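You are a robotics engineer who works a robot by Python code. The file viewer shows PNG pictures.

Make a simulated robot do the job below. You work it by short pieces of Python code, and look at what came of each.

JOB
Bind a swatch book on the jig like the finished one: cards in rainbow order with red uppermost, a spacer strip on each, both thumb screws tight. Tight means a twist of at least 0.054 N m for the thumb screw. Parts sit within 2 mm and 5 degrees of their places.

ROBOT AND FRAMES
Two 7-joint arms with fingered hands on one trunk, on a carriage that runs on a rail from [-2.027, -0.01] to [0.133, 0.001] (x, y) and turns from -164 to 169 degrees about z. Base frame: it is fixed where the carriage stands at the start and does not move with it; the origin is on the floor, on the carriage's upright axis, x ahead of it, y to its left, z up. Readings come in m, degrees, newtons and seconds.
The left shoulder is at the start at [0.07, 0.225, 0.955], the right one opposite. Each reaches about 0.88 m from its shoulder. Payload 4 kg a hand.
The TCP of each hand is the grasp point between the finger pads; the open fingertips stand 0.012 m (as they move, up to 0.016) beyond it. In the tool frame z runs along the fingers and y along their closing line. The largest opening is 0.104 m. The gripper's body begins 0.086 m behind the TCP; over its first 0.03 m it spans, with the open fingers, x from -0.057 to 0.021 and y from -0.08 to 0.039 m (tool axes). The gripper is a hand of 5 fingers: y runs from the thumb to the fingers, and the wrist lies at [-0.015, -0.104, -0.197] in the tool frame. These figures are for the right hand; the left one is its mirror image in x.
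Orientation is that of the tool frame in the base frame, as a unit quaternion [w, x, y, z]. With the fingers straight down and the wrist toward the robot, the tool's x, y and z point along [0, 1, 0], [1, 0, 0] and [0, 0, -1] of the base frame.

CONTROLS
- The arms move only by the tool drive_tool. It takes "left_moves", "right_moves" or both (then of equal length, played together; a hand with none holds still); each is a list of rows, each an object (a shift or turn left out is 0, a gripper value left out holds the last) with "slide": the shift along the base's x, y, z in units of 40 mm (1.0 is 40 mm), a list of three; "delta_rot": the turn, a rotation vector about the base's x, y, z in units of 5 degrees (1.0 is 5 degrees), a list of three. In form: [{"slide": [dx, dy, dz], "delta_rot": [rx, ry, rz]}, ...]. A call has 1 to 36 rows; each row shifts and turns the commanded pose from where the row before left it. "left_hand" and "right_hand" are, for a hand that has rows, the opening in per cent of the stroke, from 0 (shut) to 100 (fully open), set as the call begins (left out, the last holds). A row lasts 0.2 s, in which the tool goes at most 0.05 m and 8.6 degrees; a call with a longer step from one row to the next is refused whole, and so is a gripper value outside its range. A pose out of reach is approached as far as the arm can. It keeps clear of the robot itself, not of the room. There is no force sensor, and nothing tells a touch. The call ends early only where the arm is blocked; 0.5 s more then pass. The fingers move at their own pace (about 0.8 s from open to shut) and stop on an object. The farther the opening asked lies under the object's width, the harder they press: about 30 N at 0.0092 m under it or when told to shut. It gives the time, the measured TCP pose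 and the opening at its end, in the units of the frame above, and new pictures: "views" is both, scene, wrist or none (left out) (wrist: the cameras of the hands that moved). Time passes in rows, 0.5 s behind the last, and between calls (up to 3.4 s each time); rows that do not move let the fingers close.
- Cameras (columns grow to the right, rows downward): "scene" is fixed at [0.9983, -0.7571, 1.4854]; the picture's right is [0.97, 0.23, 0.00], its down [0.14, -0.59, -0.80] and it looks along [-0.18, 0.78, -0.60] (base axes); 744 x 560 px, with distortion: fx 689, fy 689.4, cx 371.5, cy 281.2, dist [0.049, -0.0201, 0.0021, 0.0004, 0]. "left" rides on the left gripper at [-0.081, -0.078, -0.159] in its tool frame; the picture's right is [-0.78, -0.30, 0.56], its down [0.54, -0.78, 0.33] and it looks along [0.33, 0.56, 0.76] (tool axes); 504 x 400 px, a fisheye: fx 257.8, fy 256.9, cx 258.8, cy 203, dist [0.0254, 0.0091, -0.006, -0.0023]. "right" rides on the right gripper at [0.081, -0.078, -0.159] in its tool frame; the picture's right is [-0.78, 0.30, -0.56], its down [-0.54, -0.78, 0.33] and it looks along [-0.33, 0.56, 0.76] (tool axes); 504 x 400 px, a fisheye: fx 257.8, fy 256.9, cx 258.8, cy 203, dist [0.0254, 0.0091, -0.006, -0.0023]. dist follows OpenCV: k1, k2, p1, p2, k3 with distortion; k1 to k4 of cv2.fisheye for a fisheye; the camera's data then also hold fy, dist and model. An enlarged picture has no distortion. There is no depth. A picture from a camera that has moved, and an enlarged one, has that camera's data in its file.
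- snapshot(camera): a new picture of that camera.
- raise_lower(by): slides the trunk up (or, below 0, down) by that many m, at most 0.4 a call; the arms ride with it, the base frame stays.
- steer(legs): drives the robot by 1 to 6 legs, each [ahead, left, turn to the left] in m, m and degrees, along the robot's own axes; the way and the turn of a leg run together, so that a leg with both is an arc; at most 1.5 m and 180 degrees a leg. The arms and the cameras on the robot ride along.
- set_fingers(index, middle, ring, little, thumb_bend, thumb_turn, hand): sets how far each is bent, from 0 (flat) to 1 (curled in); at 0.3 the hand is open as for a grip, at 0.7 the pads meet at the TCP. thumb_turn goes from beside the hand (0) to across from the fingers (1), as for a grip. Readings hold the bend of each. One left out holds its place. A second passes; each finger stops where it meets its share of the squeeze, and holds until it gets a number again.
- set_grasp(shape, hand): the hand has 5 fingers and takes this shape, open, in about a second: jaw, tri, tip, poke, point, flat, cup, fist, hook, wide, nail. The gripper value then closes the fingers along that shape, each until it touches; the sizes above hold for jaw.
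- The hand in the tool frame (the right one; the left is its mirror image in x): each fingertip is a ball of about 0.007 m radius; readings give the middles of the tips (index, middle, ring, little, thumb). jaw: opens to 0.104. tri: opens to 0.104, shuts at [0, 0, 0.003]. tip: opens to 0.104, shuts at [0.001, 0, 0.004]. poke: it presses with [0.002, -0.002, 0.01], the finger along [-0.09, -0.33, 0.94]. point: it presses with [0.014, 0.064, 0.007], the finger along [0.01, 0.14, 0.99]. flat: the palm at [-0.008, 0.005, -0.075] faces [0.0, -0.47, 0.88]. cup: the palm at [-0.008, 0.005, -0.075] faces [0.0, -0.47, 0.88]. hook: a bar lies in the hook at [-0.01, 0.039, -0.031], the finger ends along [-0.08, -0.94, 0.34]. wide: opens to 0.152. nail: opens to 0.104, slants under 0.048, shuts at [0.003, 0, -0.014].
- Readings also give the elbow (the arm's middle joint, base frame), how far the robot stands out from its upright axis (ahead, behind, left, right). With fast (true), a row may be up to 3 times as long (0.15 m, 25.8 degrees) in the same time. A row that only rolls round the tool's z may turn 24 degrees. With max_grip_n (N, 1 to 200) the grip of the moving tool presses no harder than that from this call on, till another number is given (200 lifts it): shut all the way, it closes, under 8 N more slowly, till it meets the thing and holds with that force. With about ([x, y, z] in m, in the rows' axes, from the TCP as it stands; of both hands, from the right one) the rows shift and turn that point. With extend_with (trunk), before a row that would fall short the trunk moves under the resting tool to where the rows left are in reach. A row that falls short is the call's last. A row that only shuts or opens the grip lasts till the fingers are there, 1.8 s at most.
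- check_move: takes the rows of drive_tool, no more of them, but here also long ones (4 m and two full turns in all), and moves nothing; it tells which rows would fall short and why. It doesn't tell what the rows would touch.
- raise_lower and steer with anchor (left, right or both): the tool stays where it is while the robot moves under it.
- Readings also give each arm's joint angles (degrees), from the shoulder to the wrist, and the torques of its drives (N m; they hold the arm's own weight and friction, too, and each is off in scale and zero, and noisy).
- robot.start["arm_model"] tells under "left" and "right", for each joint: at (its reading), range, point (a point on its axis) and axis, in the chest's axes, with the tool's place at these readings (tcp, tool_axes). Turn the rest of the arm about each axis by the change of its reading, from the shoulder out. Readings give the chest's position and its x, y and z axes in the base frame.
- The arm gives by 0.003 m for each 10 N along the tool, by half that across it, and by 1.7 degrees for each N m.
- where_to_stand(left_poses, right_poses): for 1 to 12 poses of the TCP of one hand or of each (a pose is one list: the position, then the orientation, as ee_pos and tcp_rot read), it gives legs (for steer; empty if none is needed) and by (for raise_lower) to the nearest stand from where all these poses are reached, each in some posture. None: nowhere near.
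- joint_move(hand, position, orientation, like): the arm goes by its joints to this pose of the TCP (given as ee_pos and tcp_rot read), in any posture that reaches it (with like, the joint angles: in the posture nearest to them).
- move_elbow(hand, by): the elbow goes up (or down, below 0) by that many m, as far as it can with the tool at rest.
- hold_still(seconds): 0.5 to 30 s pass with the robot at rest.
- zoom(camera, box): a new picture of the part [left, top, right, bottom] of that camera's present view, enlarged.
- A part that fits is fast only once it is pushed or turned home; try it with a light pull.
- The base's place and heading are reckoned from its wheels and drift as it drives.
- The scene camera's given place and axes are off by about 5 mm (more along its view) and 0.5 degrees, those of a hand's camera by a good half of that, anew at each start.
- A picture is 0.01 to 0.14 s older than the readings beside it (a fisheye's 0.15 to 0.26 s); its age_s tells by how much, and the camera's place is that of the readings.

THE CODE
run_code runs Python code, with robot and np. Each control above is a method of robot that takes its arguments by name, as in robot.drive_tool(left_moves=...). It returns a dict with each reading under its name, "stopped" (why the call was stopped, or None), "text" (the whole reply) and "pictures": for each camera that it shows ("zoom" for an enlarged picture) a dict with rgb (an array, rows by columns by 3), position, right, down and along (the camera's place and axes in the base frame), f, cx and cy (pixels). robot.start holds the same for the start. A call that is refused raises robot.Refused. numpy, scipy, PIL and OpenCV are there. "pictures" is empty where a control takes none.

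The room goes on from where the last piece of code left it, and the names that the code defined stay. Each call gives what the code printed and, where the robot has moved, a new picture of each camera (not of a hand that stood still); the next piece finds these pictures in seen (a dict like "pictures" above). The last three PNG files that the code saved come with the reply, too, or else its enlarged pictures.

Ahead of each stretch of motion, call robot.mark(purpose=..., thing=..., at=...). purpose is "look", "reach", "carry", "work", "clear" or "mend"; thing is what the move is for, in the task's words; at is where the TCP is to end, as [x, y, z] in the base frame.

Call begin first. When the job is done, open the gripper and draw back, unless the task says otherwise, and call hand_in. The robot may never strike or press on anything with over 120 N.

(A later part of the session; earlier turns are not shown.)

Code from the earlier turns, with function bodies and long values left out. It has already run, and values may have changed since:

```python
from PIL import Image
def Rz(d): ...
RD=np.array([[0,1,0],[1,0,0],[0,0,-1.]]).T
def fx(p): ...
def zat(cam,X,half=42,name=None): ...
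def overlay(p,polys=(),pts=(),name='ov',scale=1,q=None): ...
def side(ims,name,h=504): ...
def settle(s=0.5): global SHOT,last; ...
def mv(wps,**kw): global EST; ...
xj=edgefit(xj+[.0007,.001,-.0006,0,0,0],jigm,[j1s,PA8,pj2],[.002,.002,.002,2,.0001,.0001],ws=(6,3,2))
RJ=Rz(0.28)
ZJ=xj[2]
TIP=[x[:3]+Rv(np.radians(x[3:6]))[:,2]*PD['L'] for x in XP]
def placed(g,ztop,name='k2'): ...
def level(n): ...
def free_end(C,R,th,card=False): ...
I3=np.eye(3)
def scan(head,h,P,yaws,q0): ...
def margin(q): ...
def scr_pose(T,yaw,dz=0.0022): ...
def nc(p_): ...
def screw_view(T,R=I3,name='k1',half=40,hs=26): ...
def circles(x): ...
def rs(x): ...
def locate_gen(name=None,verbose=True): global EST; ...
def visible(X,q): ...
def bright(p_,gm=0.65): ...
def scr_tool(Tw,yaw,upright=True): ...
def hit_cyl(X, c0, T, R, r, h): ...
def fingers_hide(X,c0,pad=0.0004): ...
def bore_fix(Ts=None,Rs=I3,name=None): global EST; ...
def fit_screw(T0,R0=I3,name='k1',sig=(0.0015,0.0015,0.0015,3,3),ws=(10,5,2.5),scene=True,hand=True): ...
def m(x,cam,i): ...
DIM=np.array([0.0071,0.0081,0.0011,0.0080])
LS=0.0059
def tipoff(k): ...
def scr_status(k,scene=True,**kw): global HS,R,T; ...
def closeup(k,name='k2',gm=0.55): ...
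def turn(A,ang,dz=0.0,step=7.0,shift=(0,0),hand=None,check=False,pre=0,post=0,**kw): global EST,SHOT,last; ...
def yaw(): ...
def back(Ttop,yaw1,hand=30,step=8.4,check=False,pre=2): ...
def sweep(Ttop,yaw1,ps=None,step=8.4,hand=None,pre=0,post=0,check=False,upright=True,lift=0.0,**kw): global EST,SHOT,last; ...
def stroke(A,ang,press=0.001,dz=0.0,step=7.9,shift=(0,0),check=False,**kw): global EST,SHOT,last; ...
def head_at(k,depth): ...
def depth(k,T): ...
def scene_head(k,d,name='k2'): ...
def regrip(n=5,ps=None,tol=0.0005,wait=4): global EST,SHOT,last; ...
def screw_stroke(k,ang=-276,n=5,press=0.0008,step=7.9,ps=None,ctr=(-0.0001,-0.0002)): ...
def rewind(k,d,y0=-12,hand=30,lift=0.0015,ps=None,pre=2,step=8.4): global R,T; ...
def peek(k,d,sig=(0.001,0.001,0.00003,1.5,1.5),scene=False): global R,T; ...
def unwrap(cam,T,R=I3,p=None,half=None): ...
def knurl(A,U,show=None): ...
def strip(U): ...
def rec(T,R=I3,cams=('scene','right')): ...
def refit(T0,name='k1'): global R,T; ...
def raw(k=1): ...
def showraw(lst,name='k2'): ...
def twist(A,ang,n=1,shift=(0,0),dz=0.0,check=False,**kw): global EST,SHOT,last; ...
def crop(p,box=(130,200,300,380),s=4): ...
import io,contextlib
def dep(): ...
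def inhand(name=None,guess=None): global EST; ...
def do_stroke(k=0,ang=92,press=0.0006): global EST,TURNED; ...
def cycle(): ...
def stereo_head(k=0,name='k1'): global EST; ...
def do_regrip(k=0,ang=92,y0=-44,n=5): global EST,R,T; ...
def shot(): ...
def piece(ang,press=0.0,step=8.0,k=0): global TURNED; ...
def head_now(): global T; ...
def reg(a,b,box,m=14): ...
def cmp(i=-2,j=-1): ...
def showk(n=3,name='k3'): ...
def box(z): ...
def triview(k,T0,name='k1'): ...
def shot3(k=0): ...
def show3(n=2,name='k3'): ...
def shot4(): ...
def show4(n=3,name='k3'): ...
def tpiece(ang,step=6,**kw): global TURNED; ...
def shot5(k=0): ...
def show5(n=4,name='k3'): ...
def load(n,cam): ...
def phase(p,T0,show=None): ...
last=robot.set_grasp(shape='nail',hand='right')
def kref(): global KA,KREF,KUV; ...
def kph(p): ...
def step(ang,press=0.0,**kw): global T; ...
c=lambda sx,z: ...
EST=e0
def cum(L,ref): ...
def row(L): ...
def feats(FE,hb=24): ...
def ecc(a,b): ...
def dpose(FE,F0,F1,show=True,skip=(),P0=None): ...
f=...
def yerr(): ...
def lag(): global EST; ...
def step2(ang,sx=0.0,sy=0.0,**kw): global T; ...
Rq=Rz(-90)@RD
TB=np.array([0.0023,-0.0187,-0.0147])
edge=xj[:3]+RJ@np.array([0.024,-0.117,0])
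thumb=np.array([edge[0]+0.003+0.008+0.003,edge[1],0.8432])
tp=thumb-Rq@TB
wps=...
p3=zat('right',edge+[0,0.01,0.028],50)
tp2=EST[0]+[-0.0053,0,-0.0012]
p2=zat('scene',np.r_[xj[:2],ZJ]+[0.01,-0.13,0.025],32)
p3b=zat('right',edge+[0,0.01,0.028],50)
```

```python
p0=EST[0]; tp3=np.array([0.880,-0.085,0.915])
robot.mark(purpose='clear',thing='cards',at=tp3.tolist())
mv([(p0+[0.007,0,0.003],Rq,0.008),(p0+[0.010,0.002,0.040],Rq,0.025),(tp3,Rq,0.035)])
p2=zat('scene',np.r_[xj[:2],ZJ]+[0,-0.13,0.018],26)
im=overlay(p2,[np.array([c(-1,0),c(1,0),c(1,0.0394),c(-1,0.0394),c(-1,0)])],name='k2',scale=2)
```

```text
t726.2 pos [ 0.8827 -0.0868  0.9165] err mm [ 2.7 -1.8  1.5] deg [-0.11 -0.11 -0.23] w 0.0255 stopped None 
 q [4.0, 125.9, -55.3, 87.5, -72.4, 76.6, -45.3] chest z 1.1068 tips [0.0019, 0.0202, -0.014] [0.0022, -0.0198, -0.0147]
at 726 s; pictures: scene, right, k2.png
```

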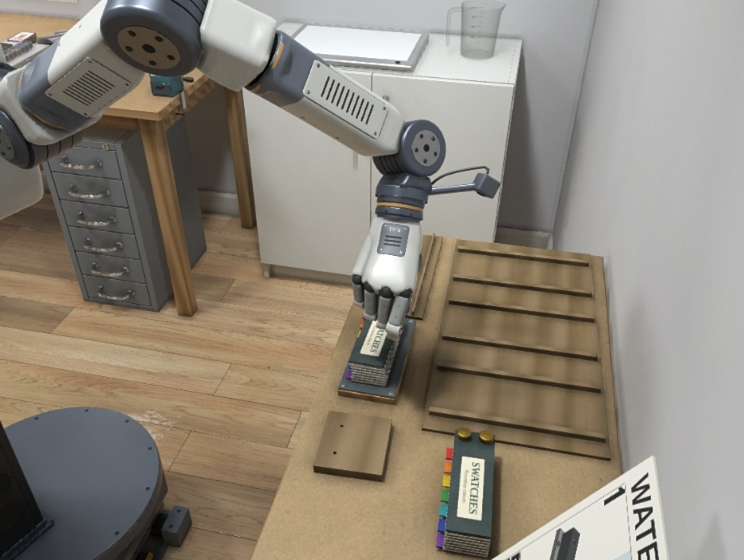

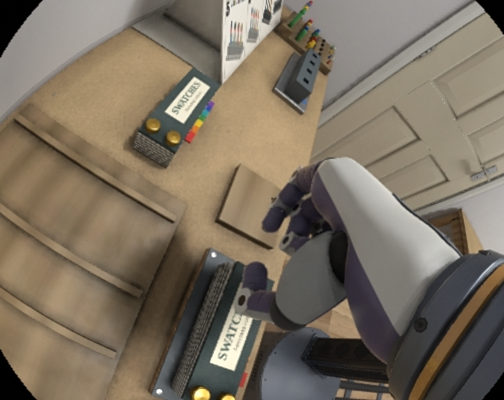

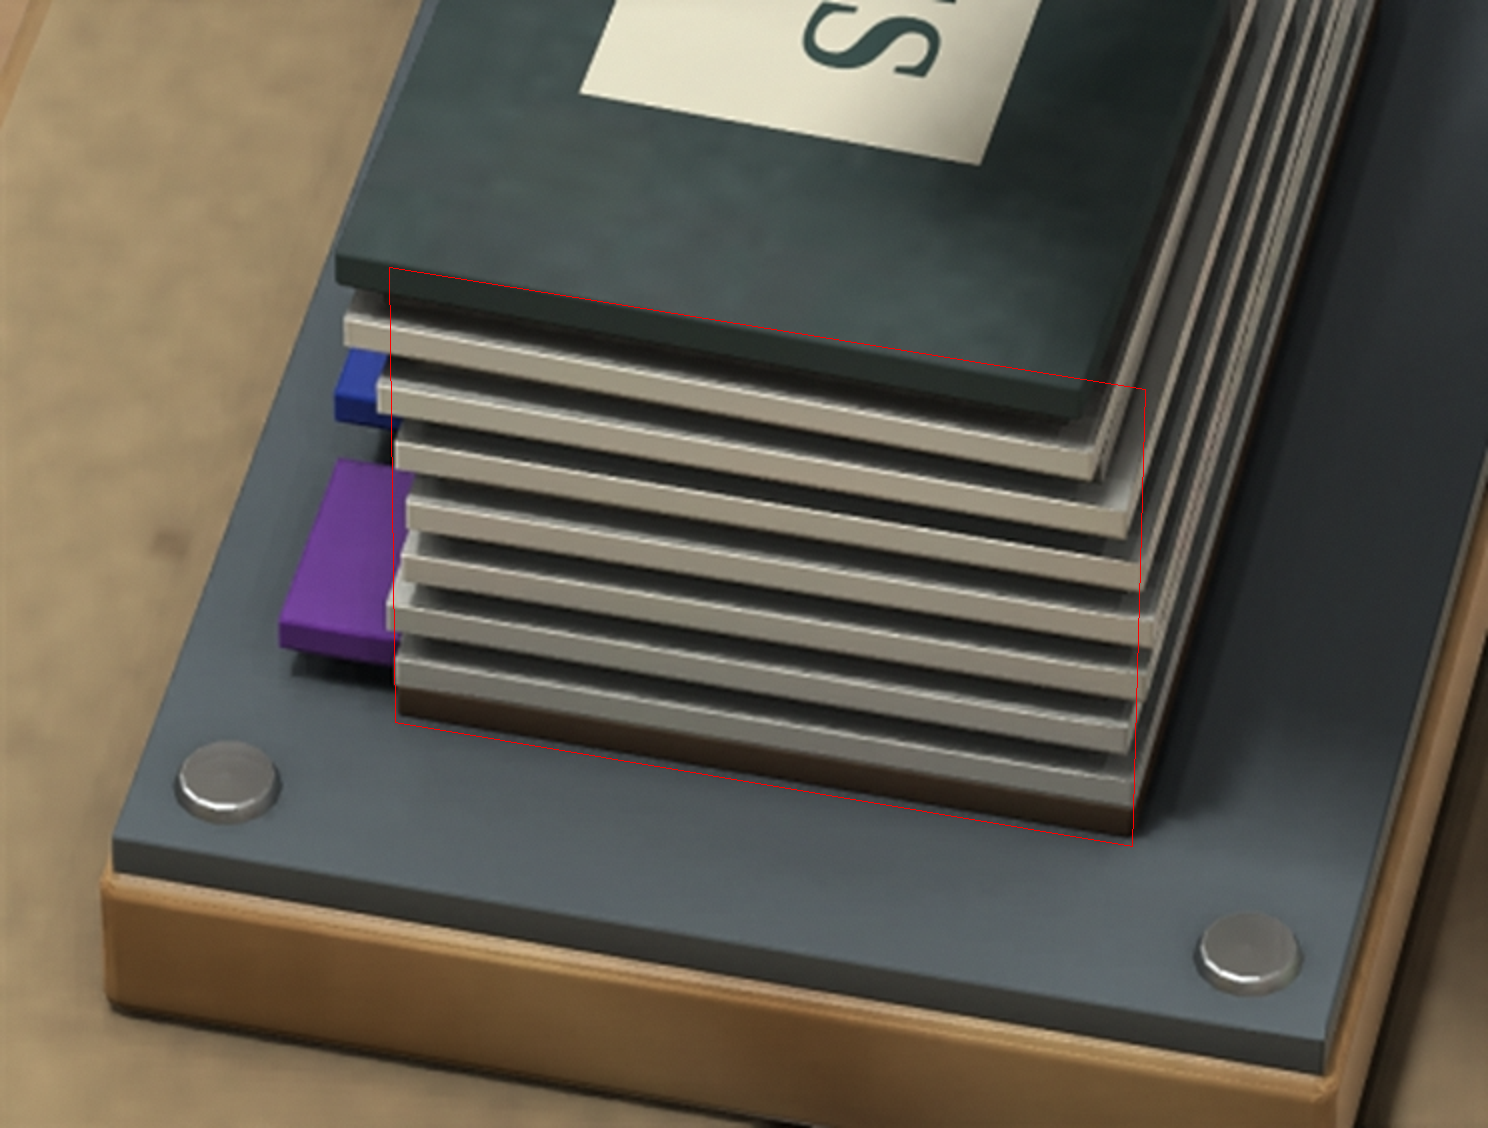

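```python
def ray_z(p,uv,z):
    q=fx(p); d=np.array(q['along'])+np.array(q['right'])*(uv[0]-q['cx'])/q['f']+np.array(q['down'])*(uv[1]-q['cy'])/q['f']; o=np.array(q['position']); return o+d*(z-o[2])/d[2]
for p,pts in ((p3,[((355,118),ZJ+0.0012),((660,176),0.8547),((618,185),0.8493),((570,189),0.8445),((521,216),0.8398)]),(p3b,[((346,102),ZJ+0.0012),((712,182),0.8547),((667,187),0.8493),((604,189),0.8445),((557,197),0.8398)])):
    print([(RJ.T@(ray_z(p,np.array(uv)/2,z)-xj[:3])*1e3).round(1)[:2].tolist() for uv,z in pts])
ps_=p2
print([(RJ.T@(ray_z(ps_,np.array(uv)/2,z)-xj[:3])*1e3).round(1)[:2].tolist() for uv,z in [((1249,946),ZJ+0.0012),((336,254),0.8547),((1083,386),0.8547),((345,316),0.8493),((1092,450),0.8493),((378,385),0.8445),((1126,510),0.8445),((397,441),0.8398),((1141,563),0.8398)]])
```

```text
[[32.3, -137.5], [24.7, -128.9], [24.6, -129.1], [25.8, -129.0], [26.6, -127.0]]
[[33.4, -137.5], [20.1, -129.7], [20.3, -130.1], [22.8, -129.6], [23.9, -129.1]]
[[33.1, -138.0], [-27.5, -129.6], [20.2, -130.6], [-27.1, -129.3], [20.8, -130.4], [-24.8, -130.0], [23.0, -130.2], [-23.7, -129.8], [24.0, -129.8]]
at 726 s; pictures: none, as the robot has not moved
```

```python
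Rm_=Rz(-84)@RD
def th_at(xr,z=0.8497): return np.r_[(xj[:3]+RJ@np.array([xr,-0.117,0]))[:2],z]-Rm_@TB
a1,a2=th_at(-0.041),th_at(-0.0345)
wps=[(np.array([0.825,a1[1]+0.002,0.885]),Rm_,0.03),(a1+[-0.001,0,0.025],Rm_,0.02),(a1+[0,0,0.002],Rm_,0.012),(a2,Rm_,0.0025)]
robot.mark(purpose='mend',thing='cards',at=a2.round(3).tolist())
mv(wps); settle()
def tail(name='k2'):
    p=zat('scene',np.r_[xj[:2],ZJ]+[-0.004,-0.13,0.022],28); overlay(p,[np.array([c(-1,0),c(1,0),c(1,0.0394),c(-1,0.0394),c(-1,0)])],name=name,scale=2); return p
p4=tail()
```

```text
t728.4 pos [ 0.8117 -0.1065  0.8362] err mm [ 0.6 -1.7  1.2] deg [-0.11 -0.01 -0.16] w 0.0255 stopped None 
 q [5.1, 126.1, -65.5, 106.2, -83.3, 61.3, -31.9] chest z 1.1068 tips [0.0019, 0.0202, -0.014] [0.0022, -0.0198, -0.0147]
at 729 s; pictures: scene, right, k2.png
```

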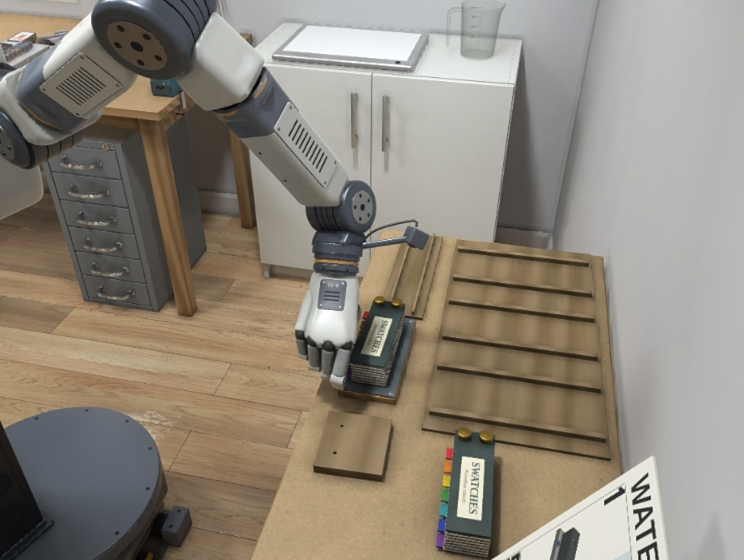

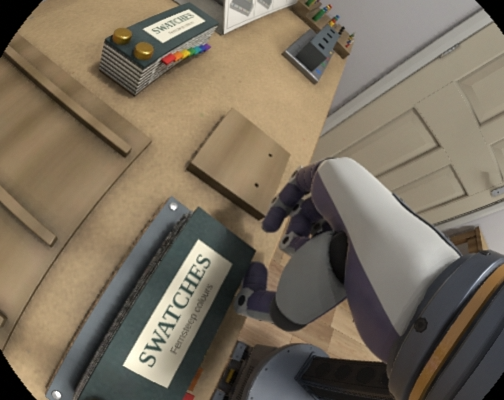

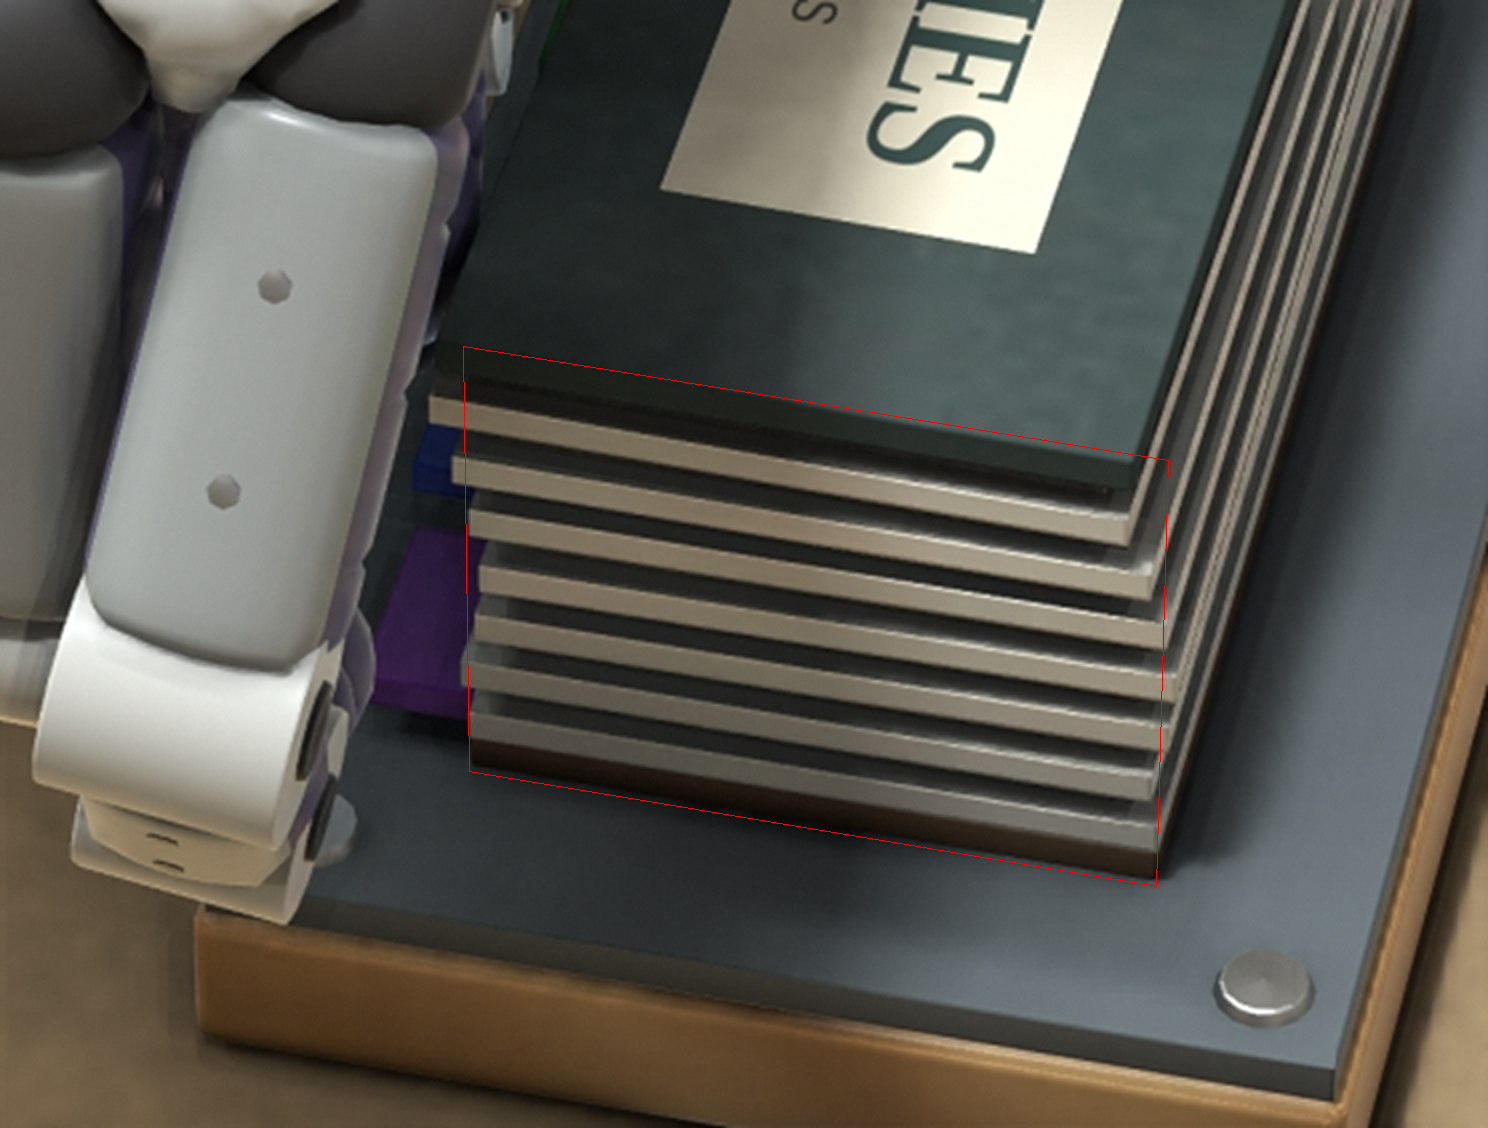

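```python
a3=EST[0]+[0.0019,0,0]
mv([(a3,Rm_,0.001)]); settle()
p4=tail()
```

```text
t729.6 pos [ 0.8134 -0.1058  0.8365] err mm [ 0.4 -1.   1.5] deg [-0.12  0.11 -0.16] w 0.0255 stopped None 
 q [5.0, 125.9, -65.4, 105.8, -83.3, 61.5, -32.2] chest z 1.1068 tips [0.0019, 0.0202, -0.014] [0.0022, -0.0198, -0.0147]
at 730 s; pictures: scene, k2.png
```

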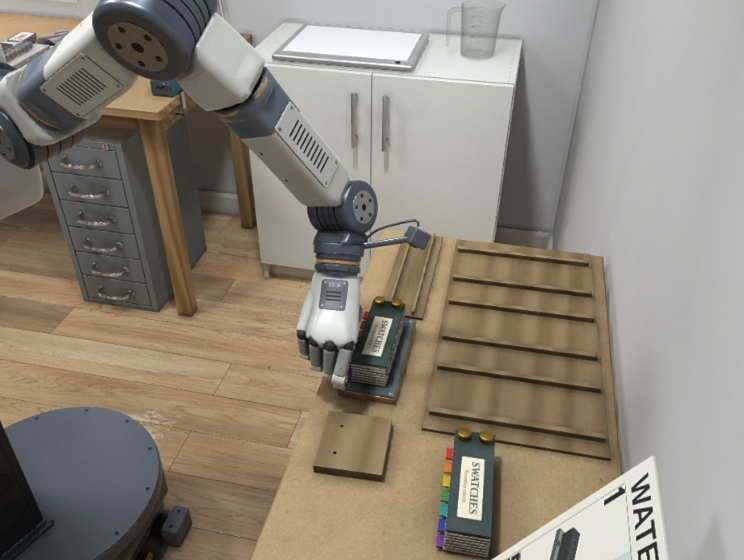

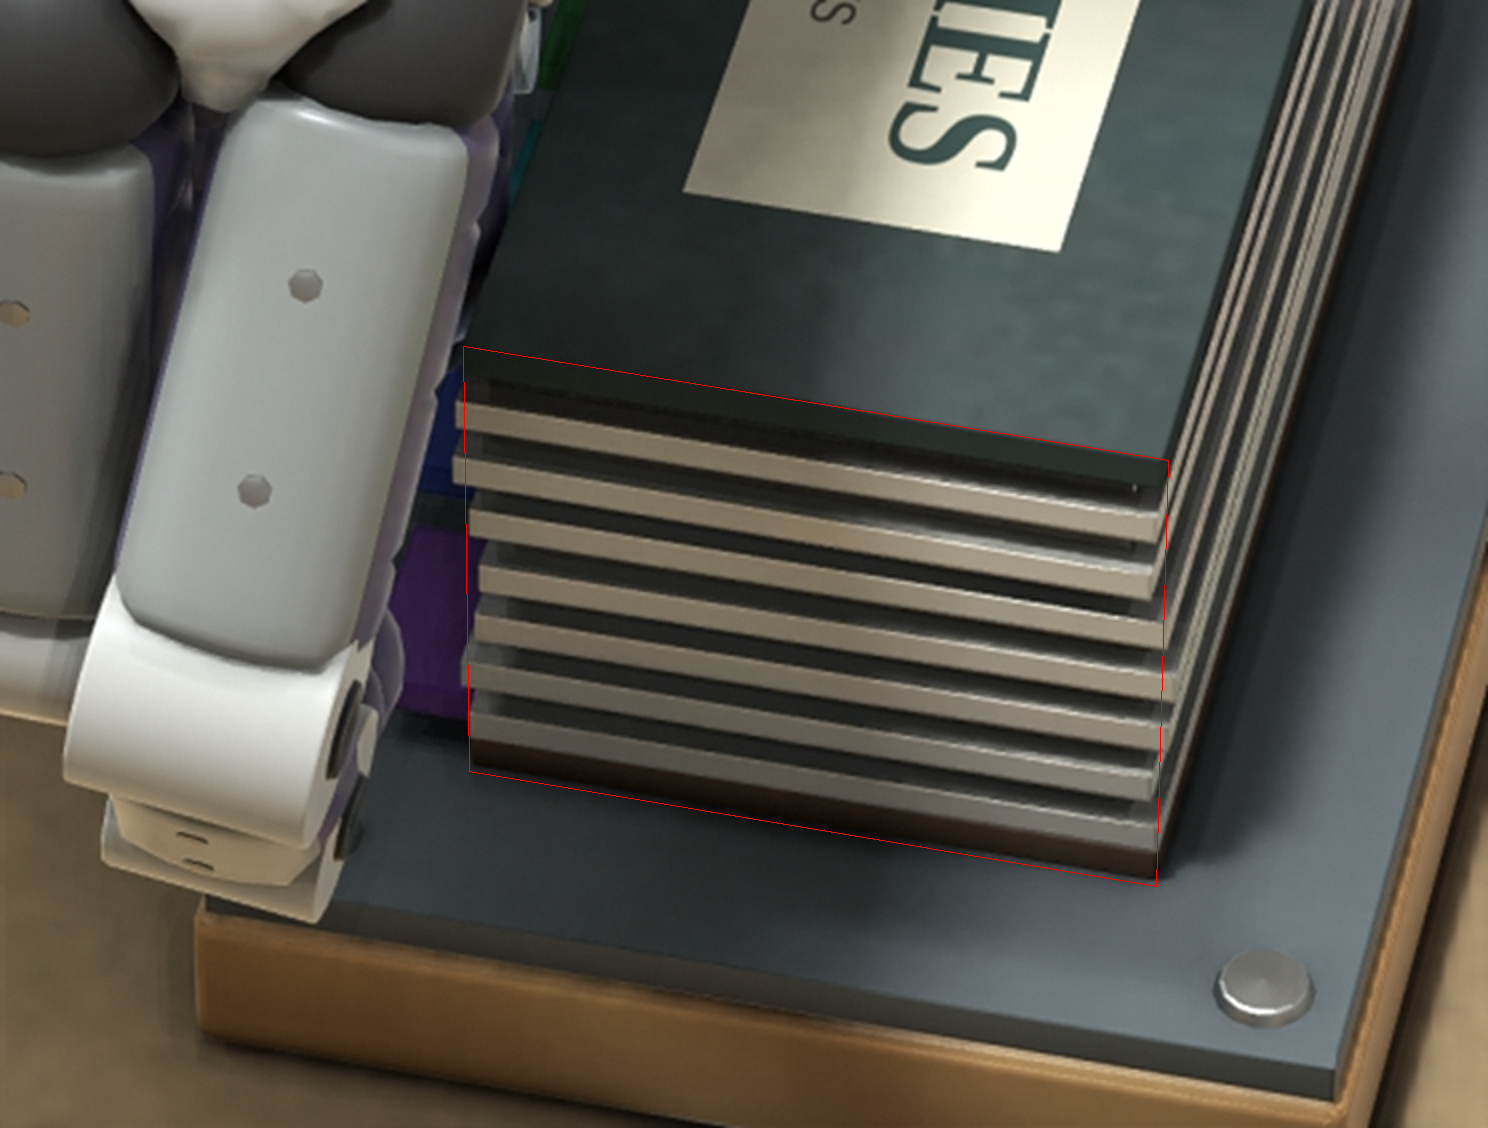

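```python
p0=EST[0]; e1=p0+[-0.04,0,0.05]; e2=np.array([0.66,-0.06,1.0])
robot.mark(purpose='clear',thing='swatch book',at=e2.tolist())
mv([(p0+[-0.010,0,0.001],Rm_,0.006),(e1,Rm_,0.025)])
mv([(e2,Rm_,0.04)],hand=100,max_grip_n=200)
settle()
p4=tail('k2')
ph=zat('scene',np.r_[xj[:2],0.85],26); Image.fromarray(ph['rgb']).resize((1488,1128),Image.BICUBIC).save('k1.png')
pa=zat('scene',np.r_[xj[:2],0.835]+[0,-0.06,0],62); pb=zat('scene',np.array([0.99,-0.25,0.82]),72); side([Image.fromarray(pa['rgb']),Image.fromarray(pb['rgb'])],'k3',h=700)
```

```text
t731.6 pos [ 0.773  -0.1066  0.8842] err mm [ 0.  -1.8 -0.8] deg [-0.11 -0.12 -0.27] w 0.0255 stopped None 
 q [8.4, 136.3, -66.4, 116.0, -80.7, 62.1, -32.2] chest z 1.1068 tips [0.0019, 0.0202, -0.014] [0.0022, -0.0198, -0.0147]
t733.3 pos [ 0.6598 -0.0629  1.0006] err mm [-0.2 -2.9  0.6] deg [-0.1  -0.23 -0.16] w 0.095 stopped None 
 q [39.5, 144.2, -50.7, 135.1, -74.7, 99.6, -24.9] chest z 1.105 tips [0.0015, 0.0585, 0.0022] [-0.0001, -0.0604, 0.0003]
at 737 s; pictures: scene, right, k2.png, k1.png, k3.png
```

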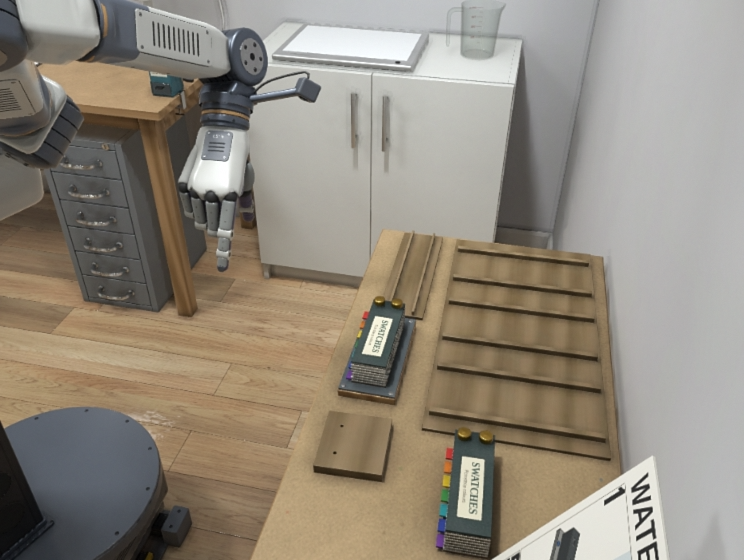

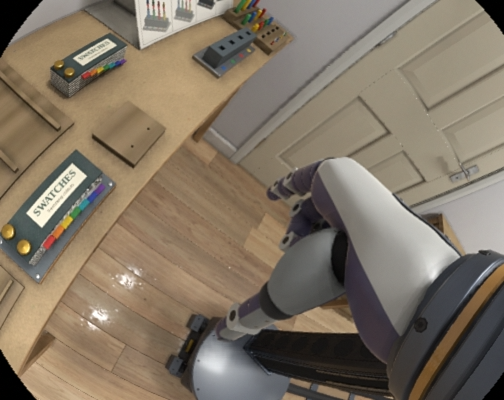

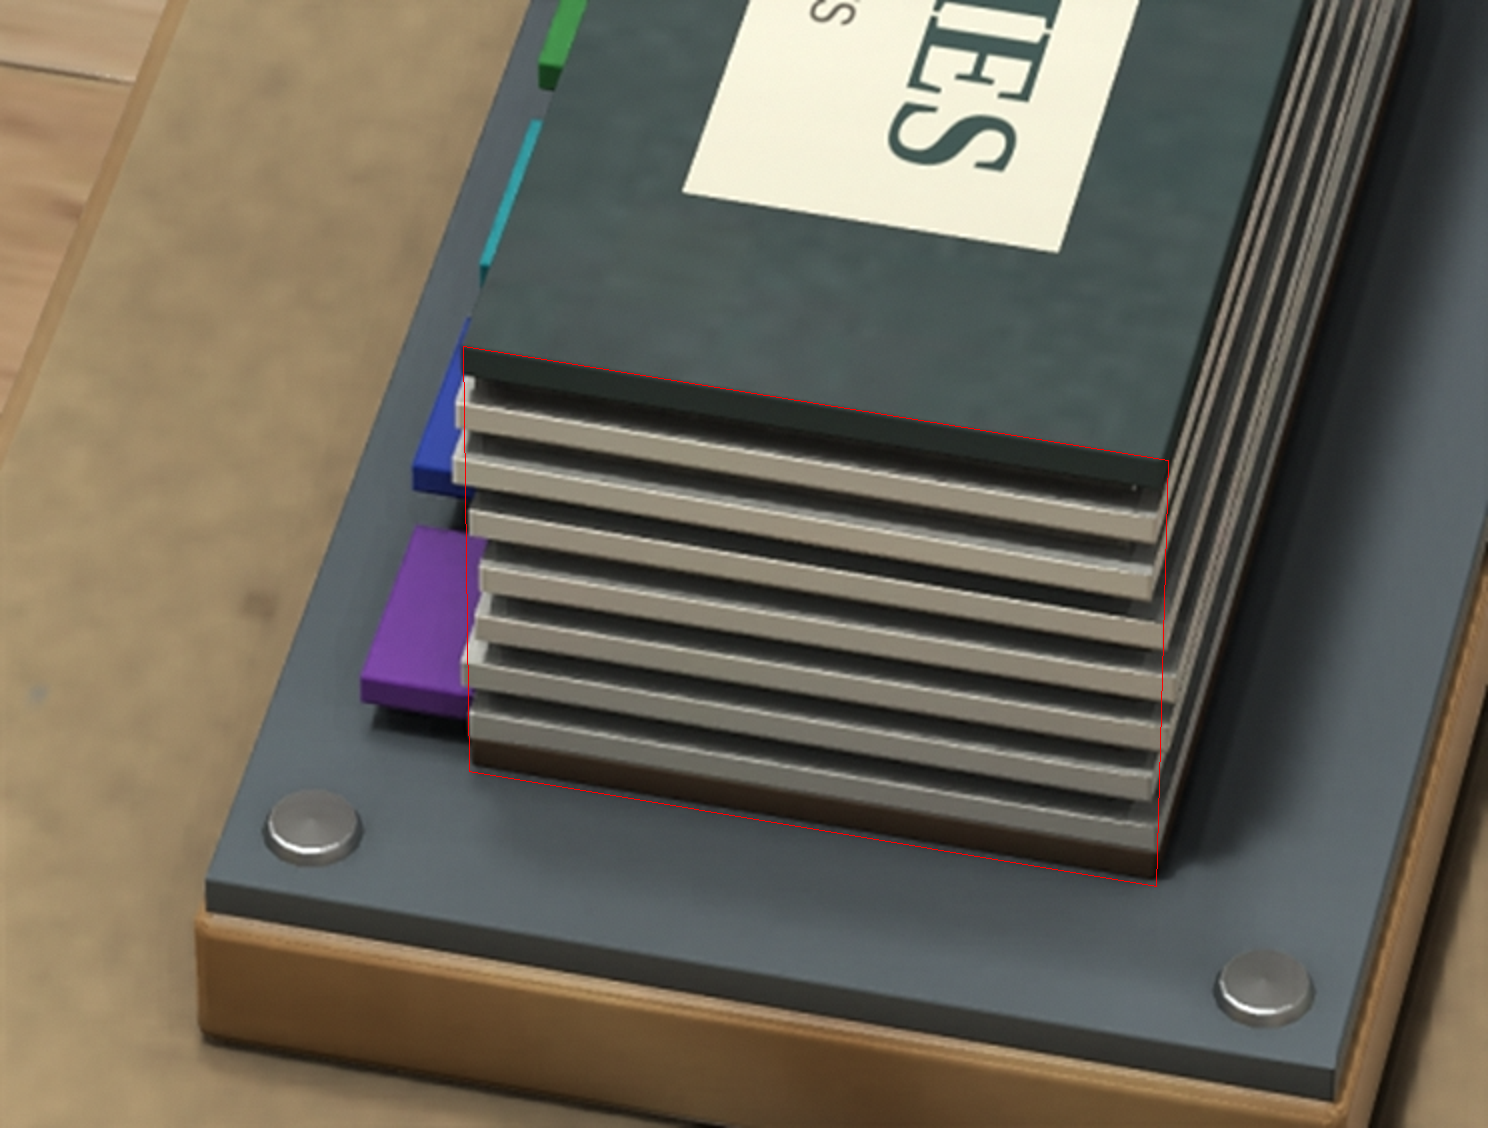

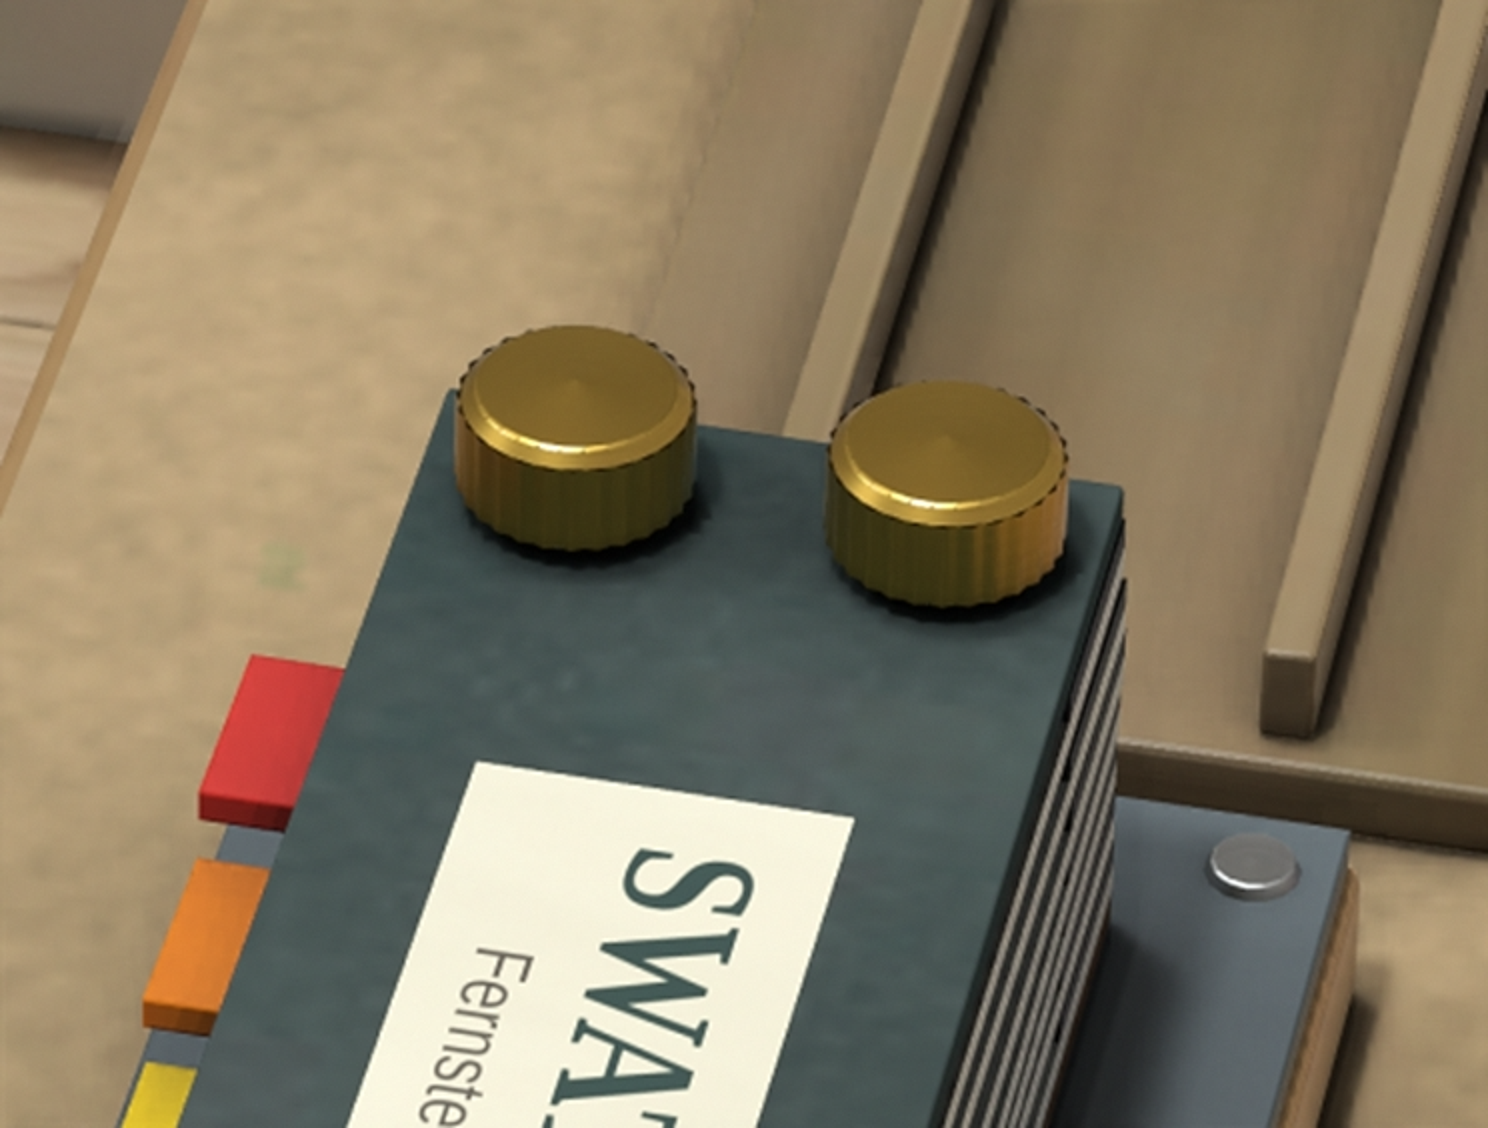

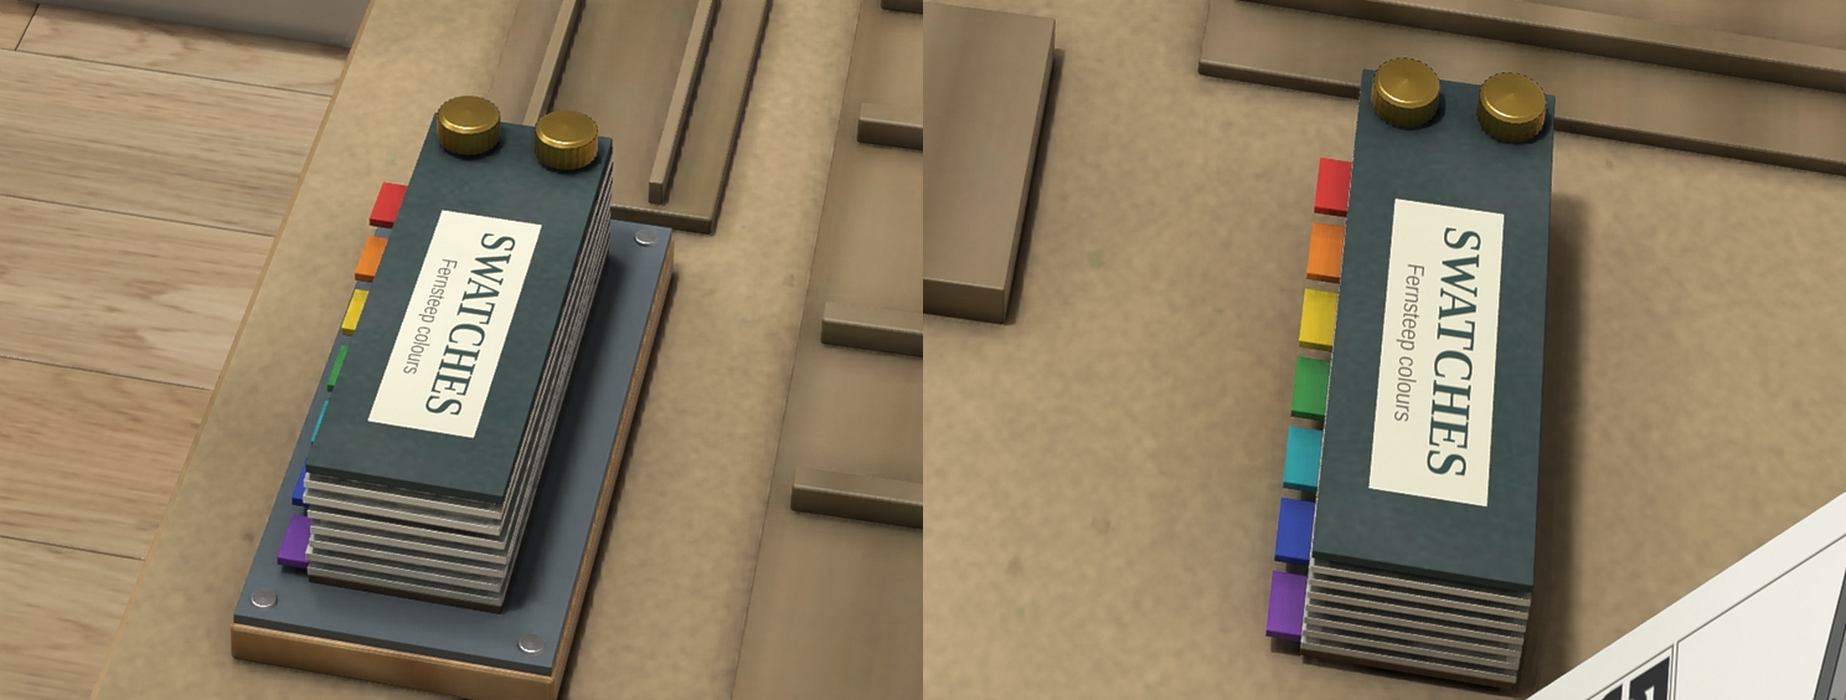

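```python
for k in (0,1):
    T_,R_=fit_screw(head_at(k,0.0052),I3,hand=False,sig=(0.001,0.001,0.0003,2,2),name=None); print(k,depth(k,T_))
placed('front',level(14)+0.003,name=None)
pa=zat('right',np.r_[xj[:2],0.84]+[0,-0.055,0],62); pb=zat('right',np.array([0.99,-0.25,0.82]),45); side([Image.fromarray(pa['rgb']),Image.fromarray(pb['rgb'])],'k3',h=800)
pa=zat('right',np.r_[xj[:2],0.84]+[-0.012,0,0],26); pb=zat('right',np.array([0.985,-0.19,0.828]),18); side([Image.fromarray(pa['rgb']),Image.fromarray(pb['rgb'])],'k2',h=800)
s0=robot.start['pictures']['scene']['rgb']; s1=robot.snapshot(camera='scene')['pictures']['scene']['rgb']; Image.fromarray(np.hstack([s0,s1])).save('k1.png')
```

```text
edges [(100, 102)] med 0.54
screw shift [-0.09 -0.16  0.07] top in tool [180.99 -72.69 135.75] axis lean x,y [-0.2  0.7]
0 [-0.09 -0.16 -5.13]
edges [(98, 102)] med 0.72
screw shift [-0.06 -0.29  0.01] top in tool [206.91 -69.98 135.81] axis lean x,y [-0.9  0.6]
1 [-0.06 -0.29 -5.19]
edges [(25, 45), (34, 34)] med 0.37
placed front shift mm [-0.07  0.   -0.14] yaw -0.17 centre shift [-0.25  0.  ]
at 743 s; pictures: k3.png, k2.png, k1.png
```

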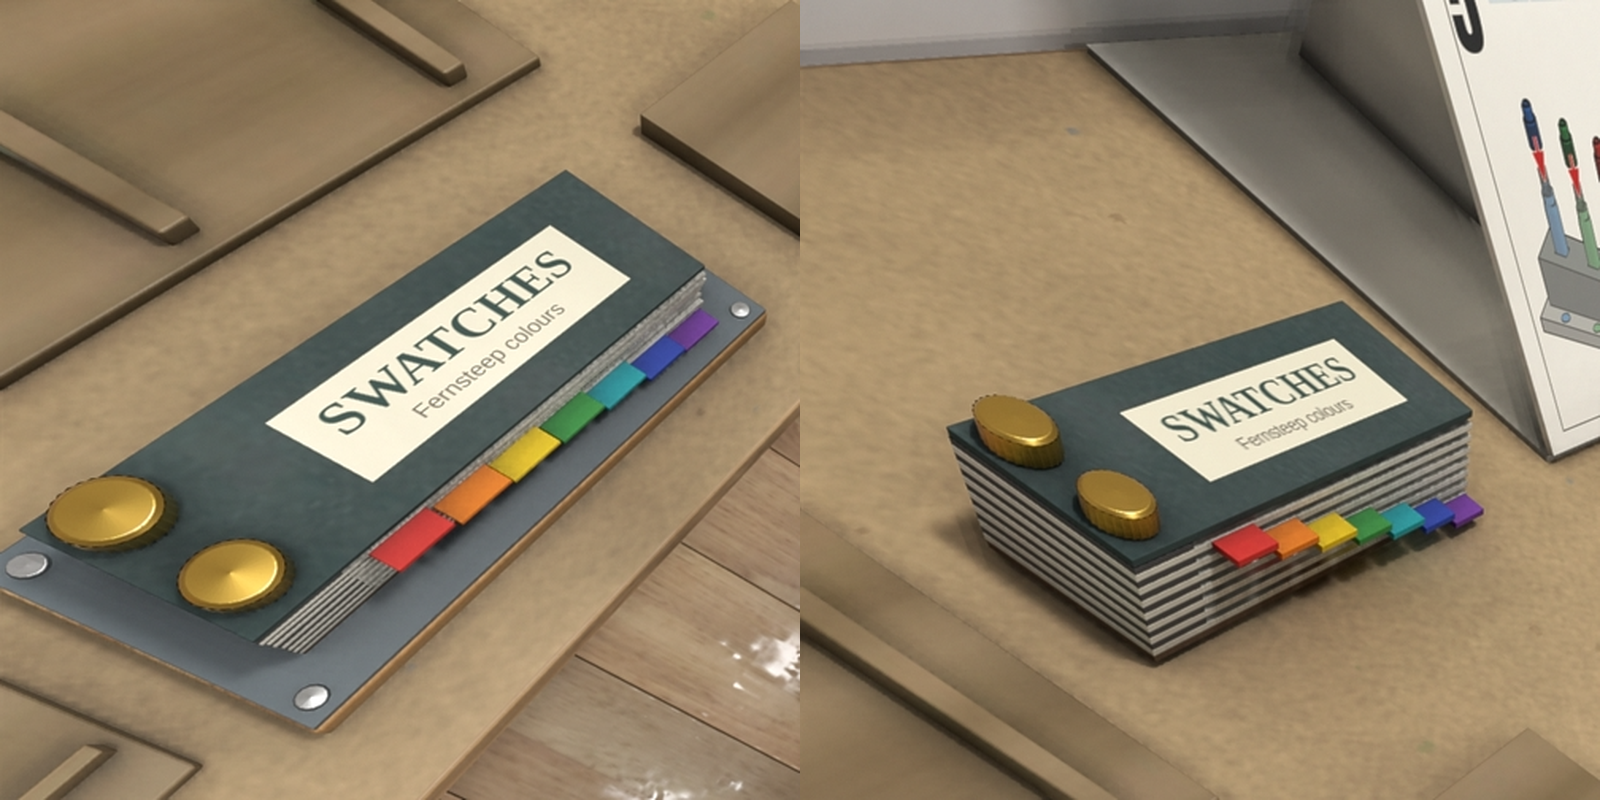

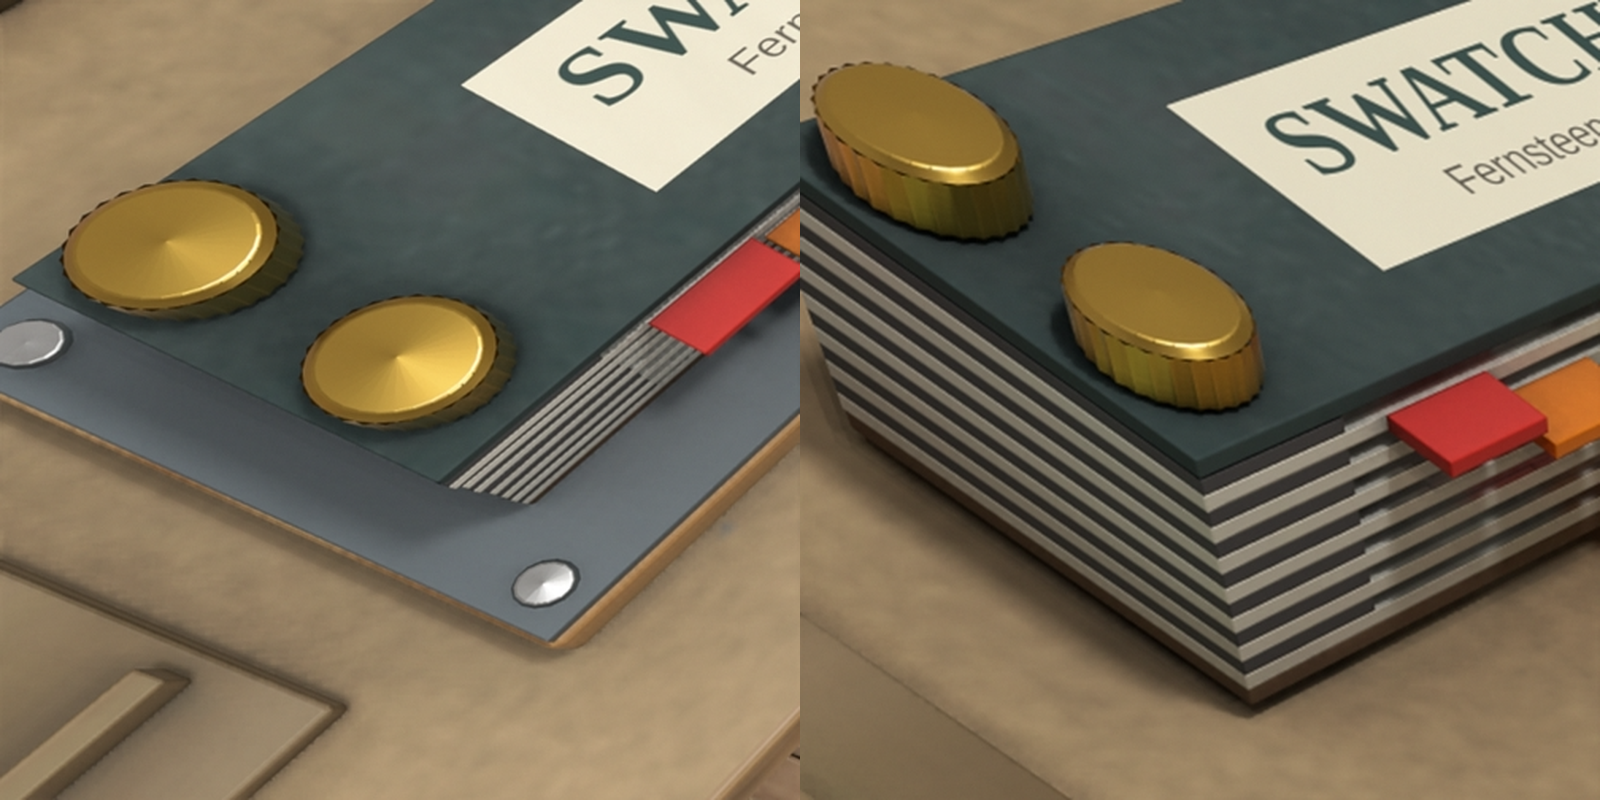

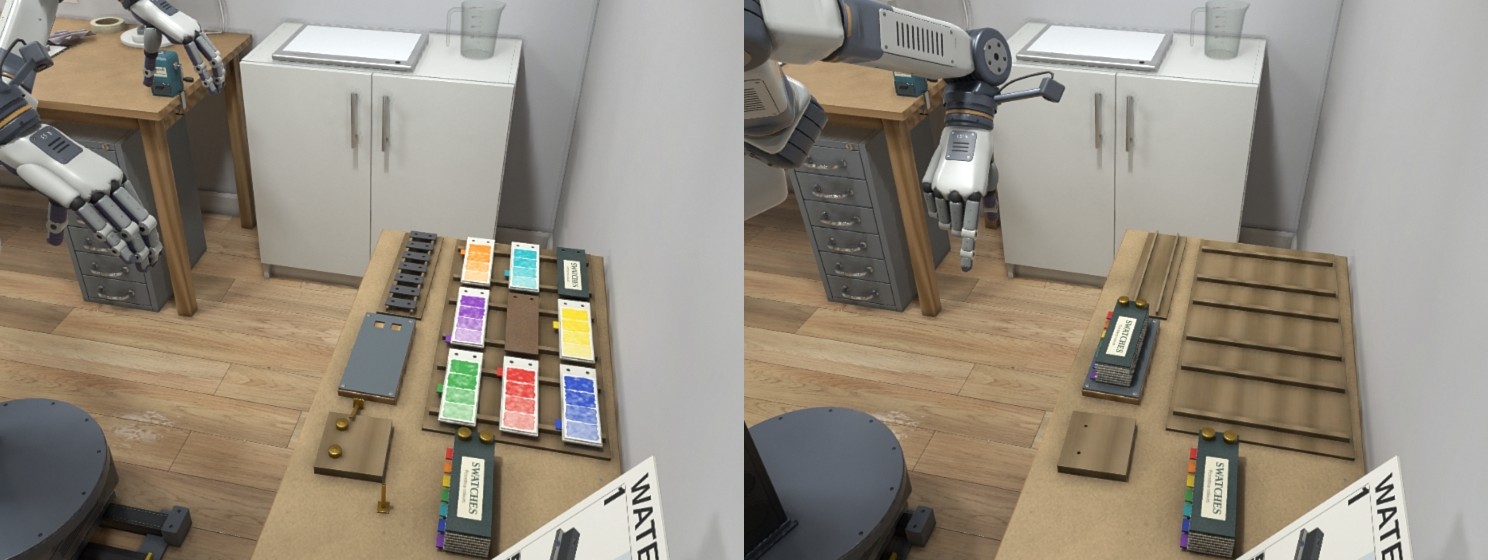

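```python
pf=zat('scene',np.array([0.995,-0.19,0.845]),26); pm=zat('scene',np.r_[xj[:2],0.857],22)
Image.fromarray(pf['rgb']).resize((1488,1128),Image.BICUBIC).save('k1.png')
Image.fromarray(pm['rgb']).resize((1488,1128),Image.BICUBIC).save('k2.png')
print(level(14),TIP,LS,DIM)
```

```text
0.8517235442994312 [array([0.8325, 0.0314, 0.8555]), array([0.8585, 0.0315, 0.8555])] 0.0059 [0.0071 0.0081 0.0011 0.008 ]
at 745 s; pictures: k1.png, k2.png
```

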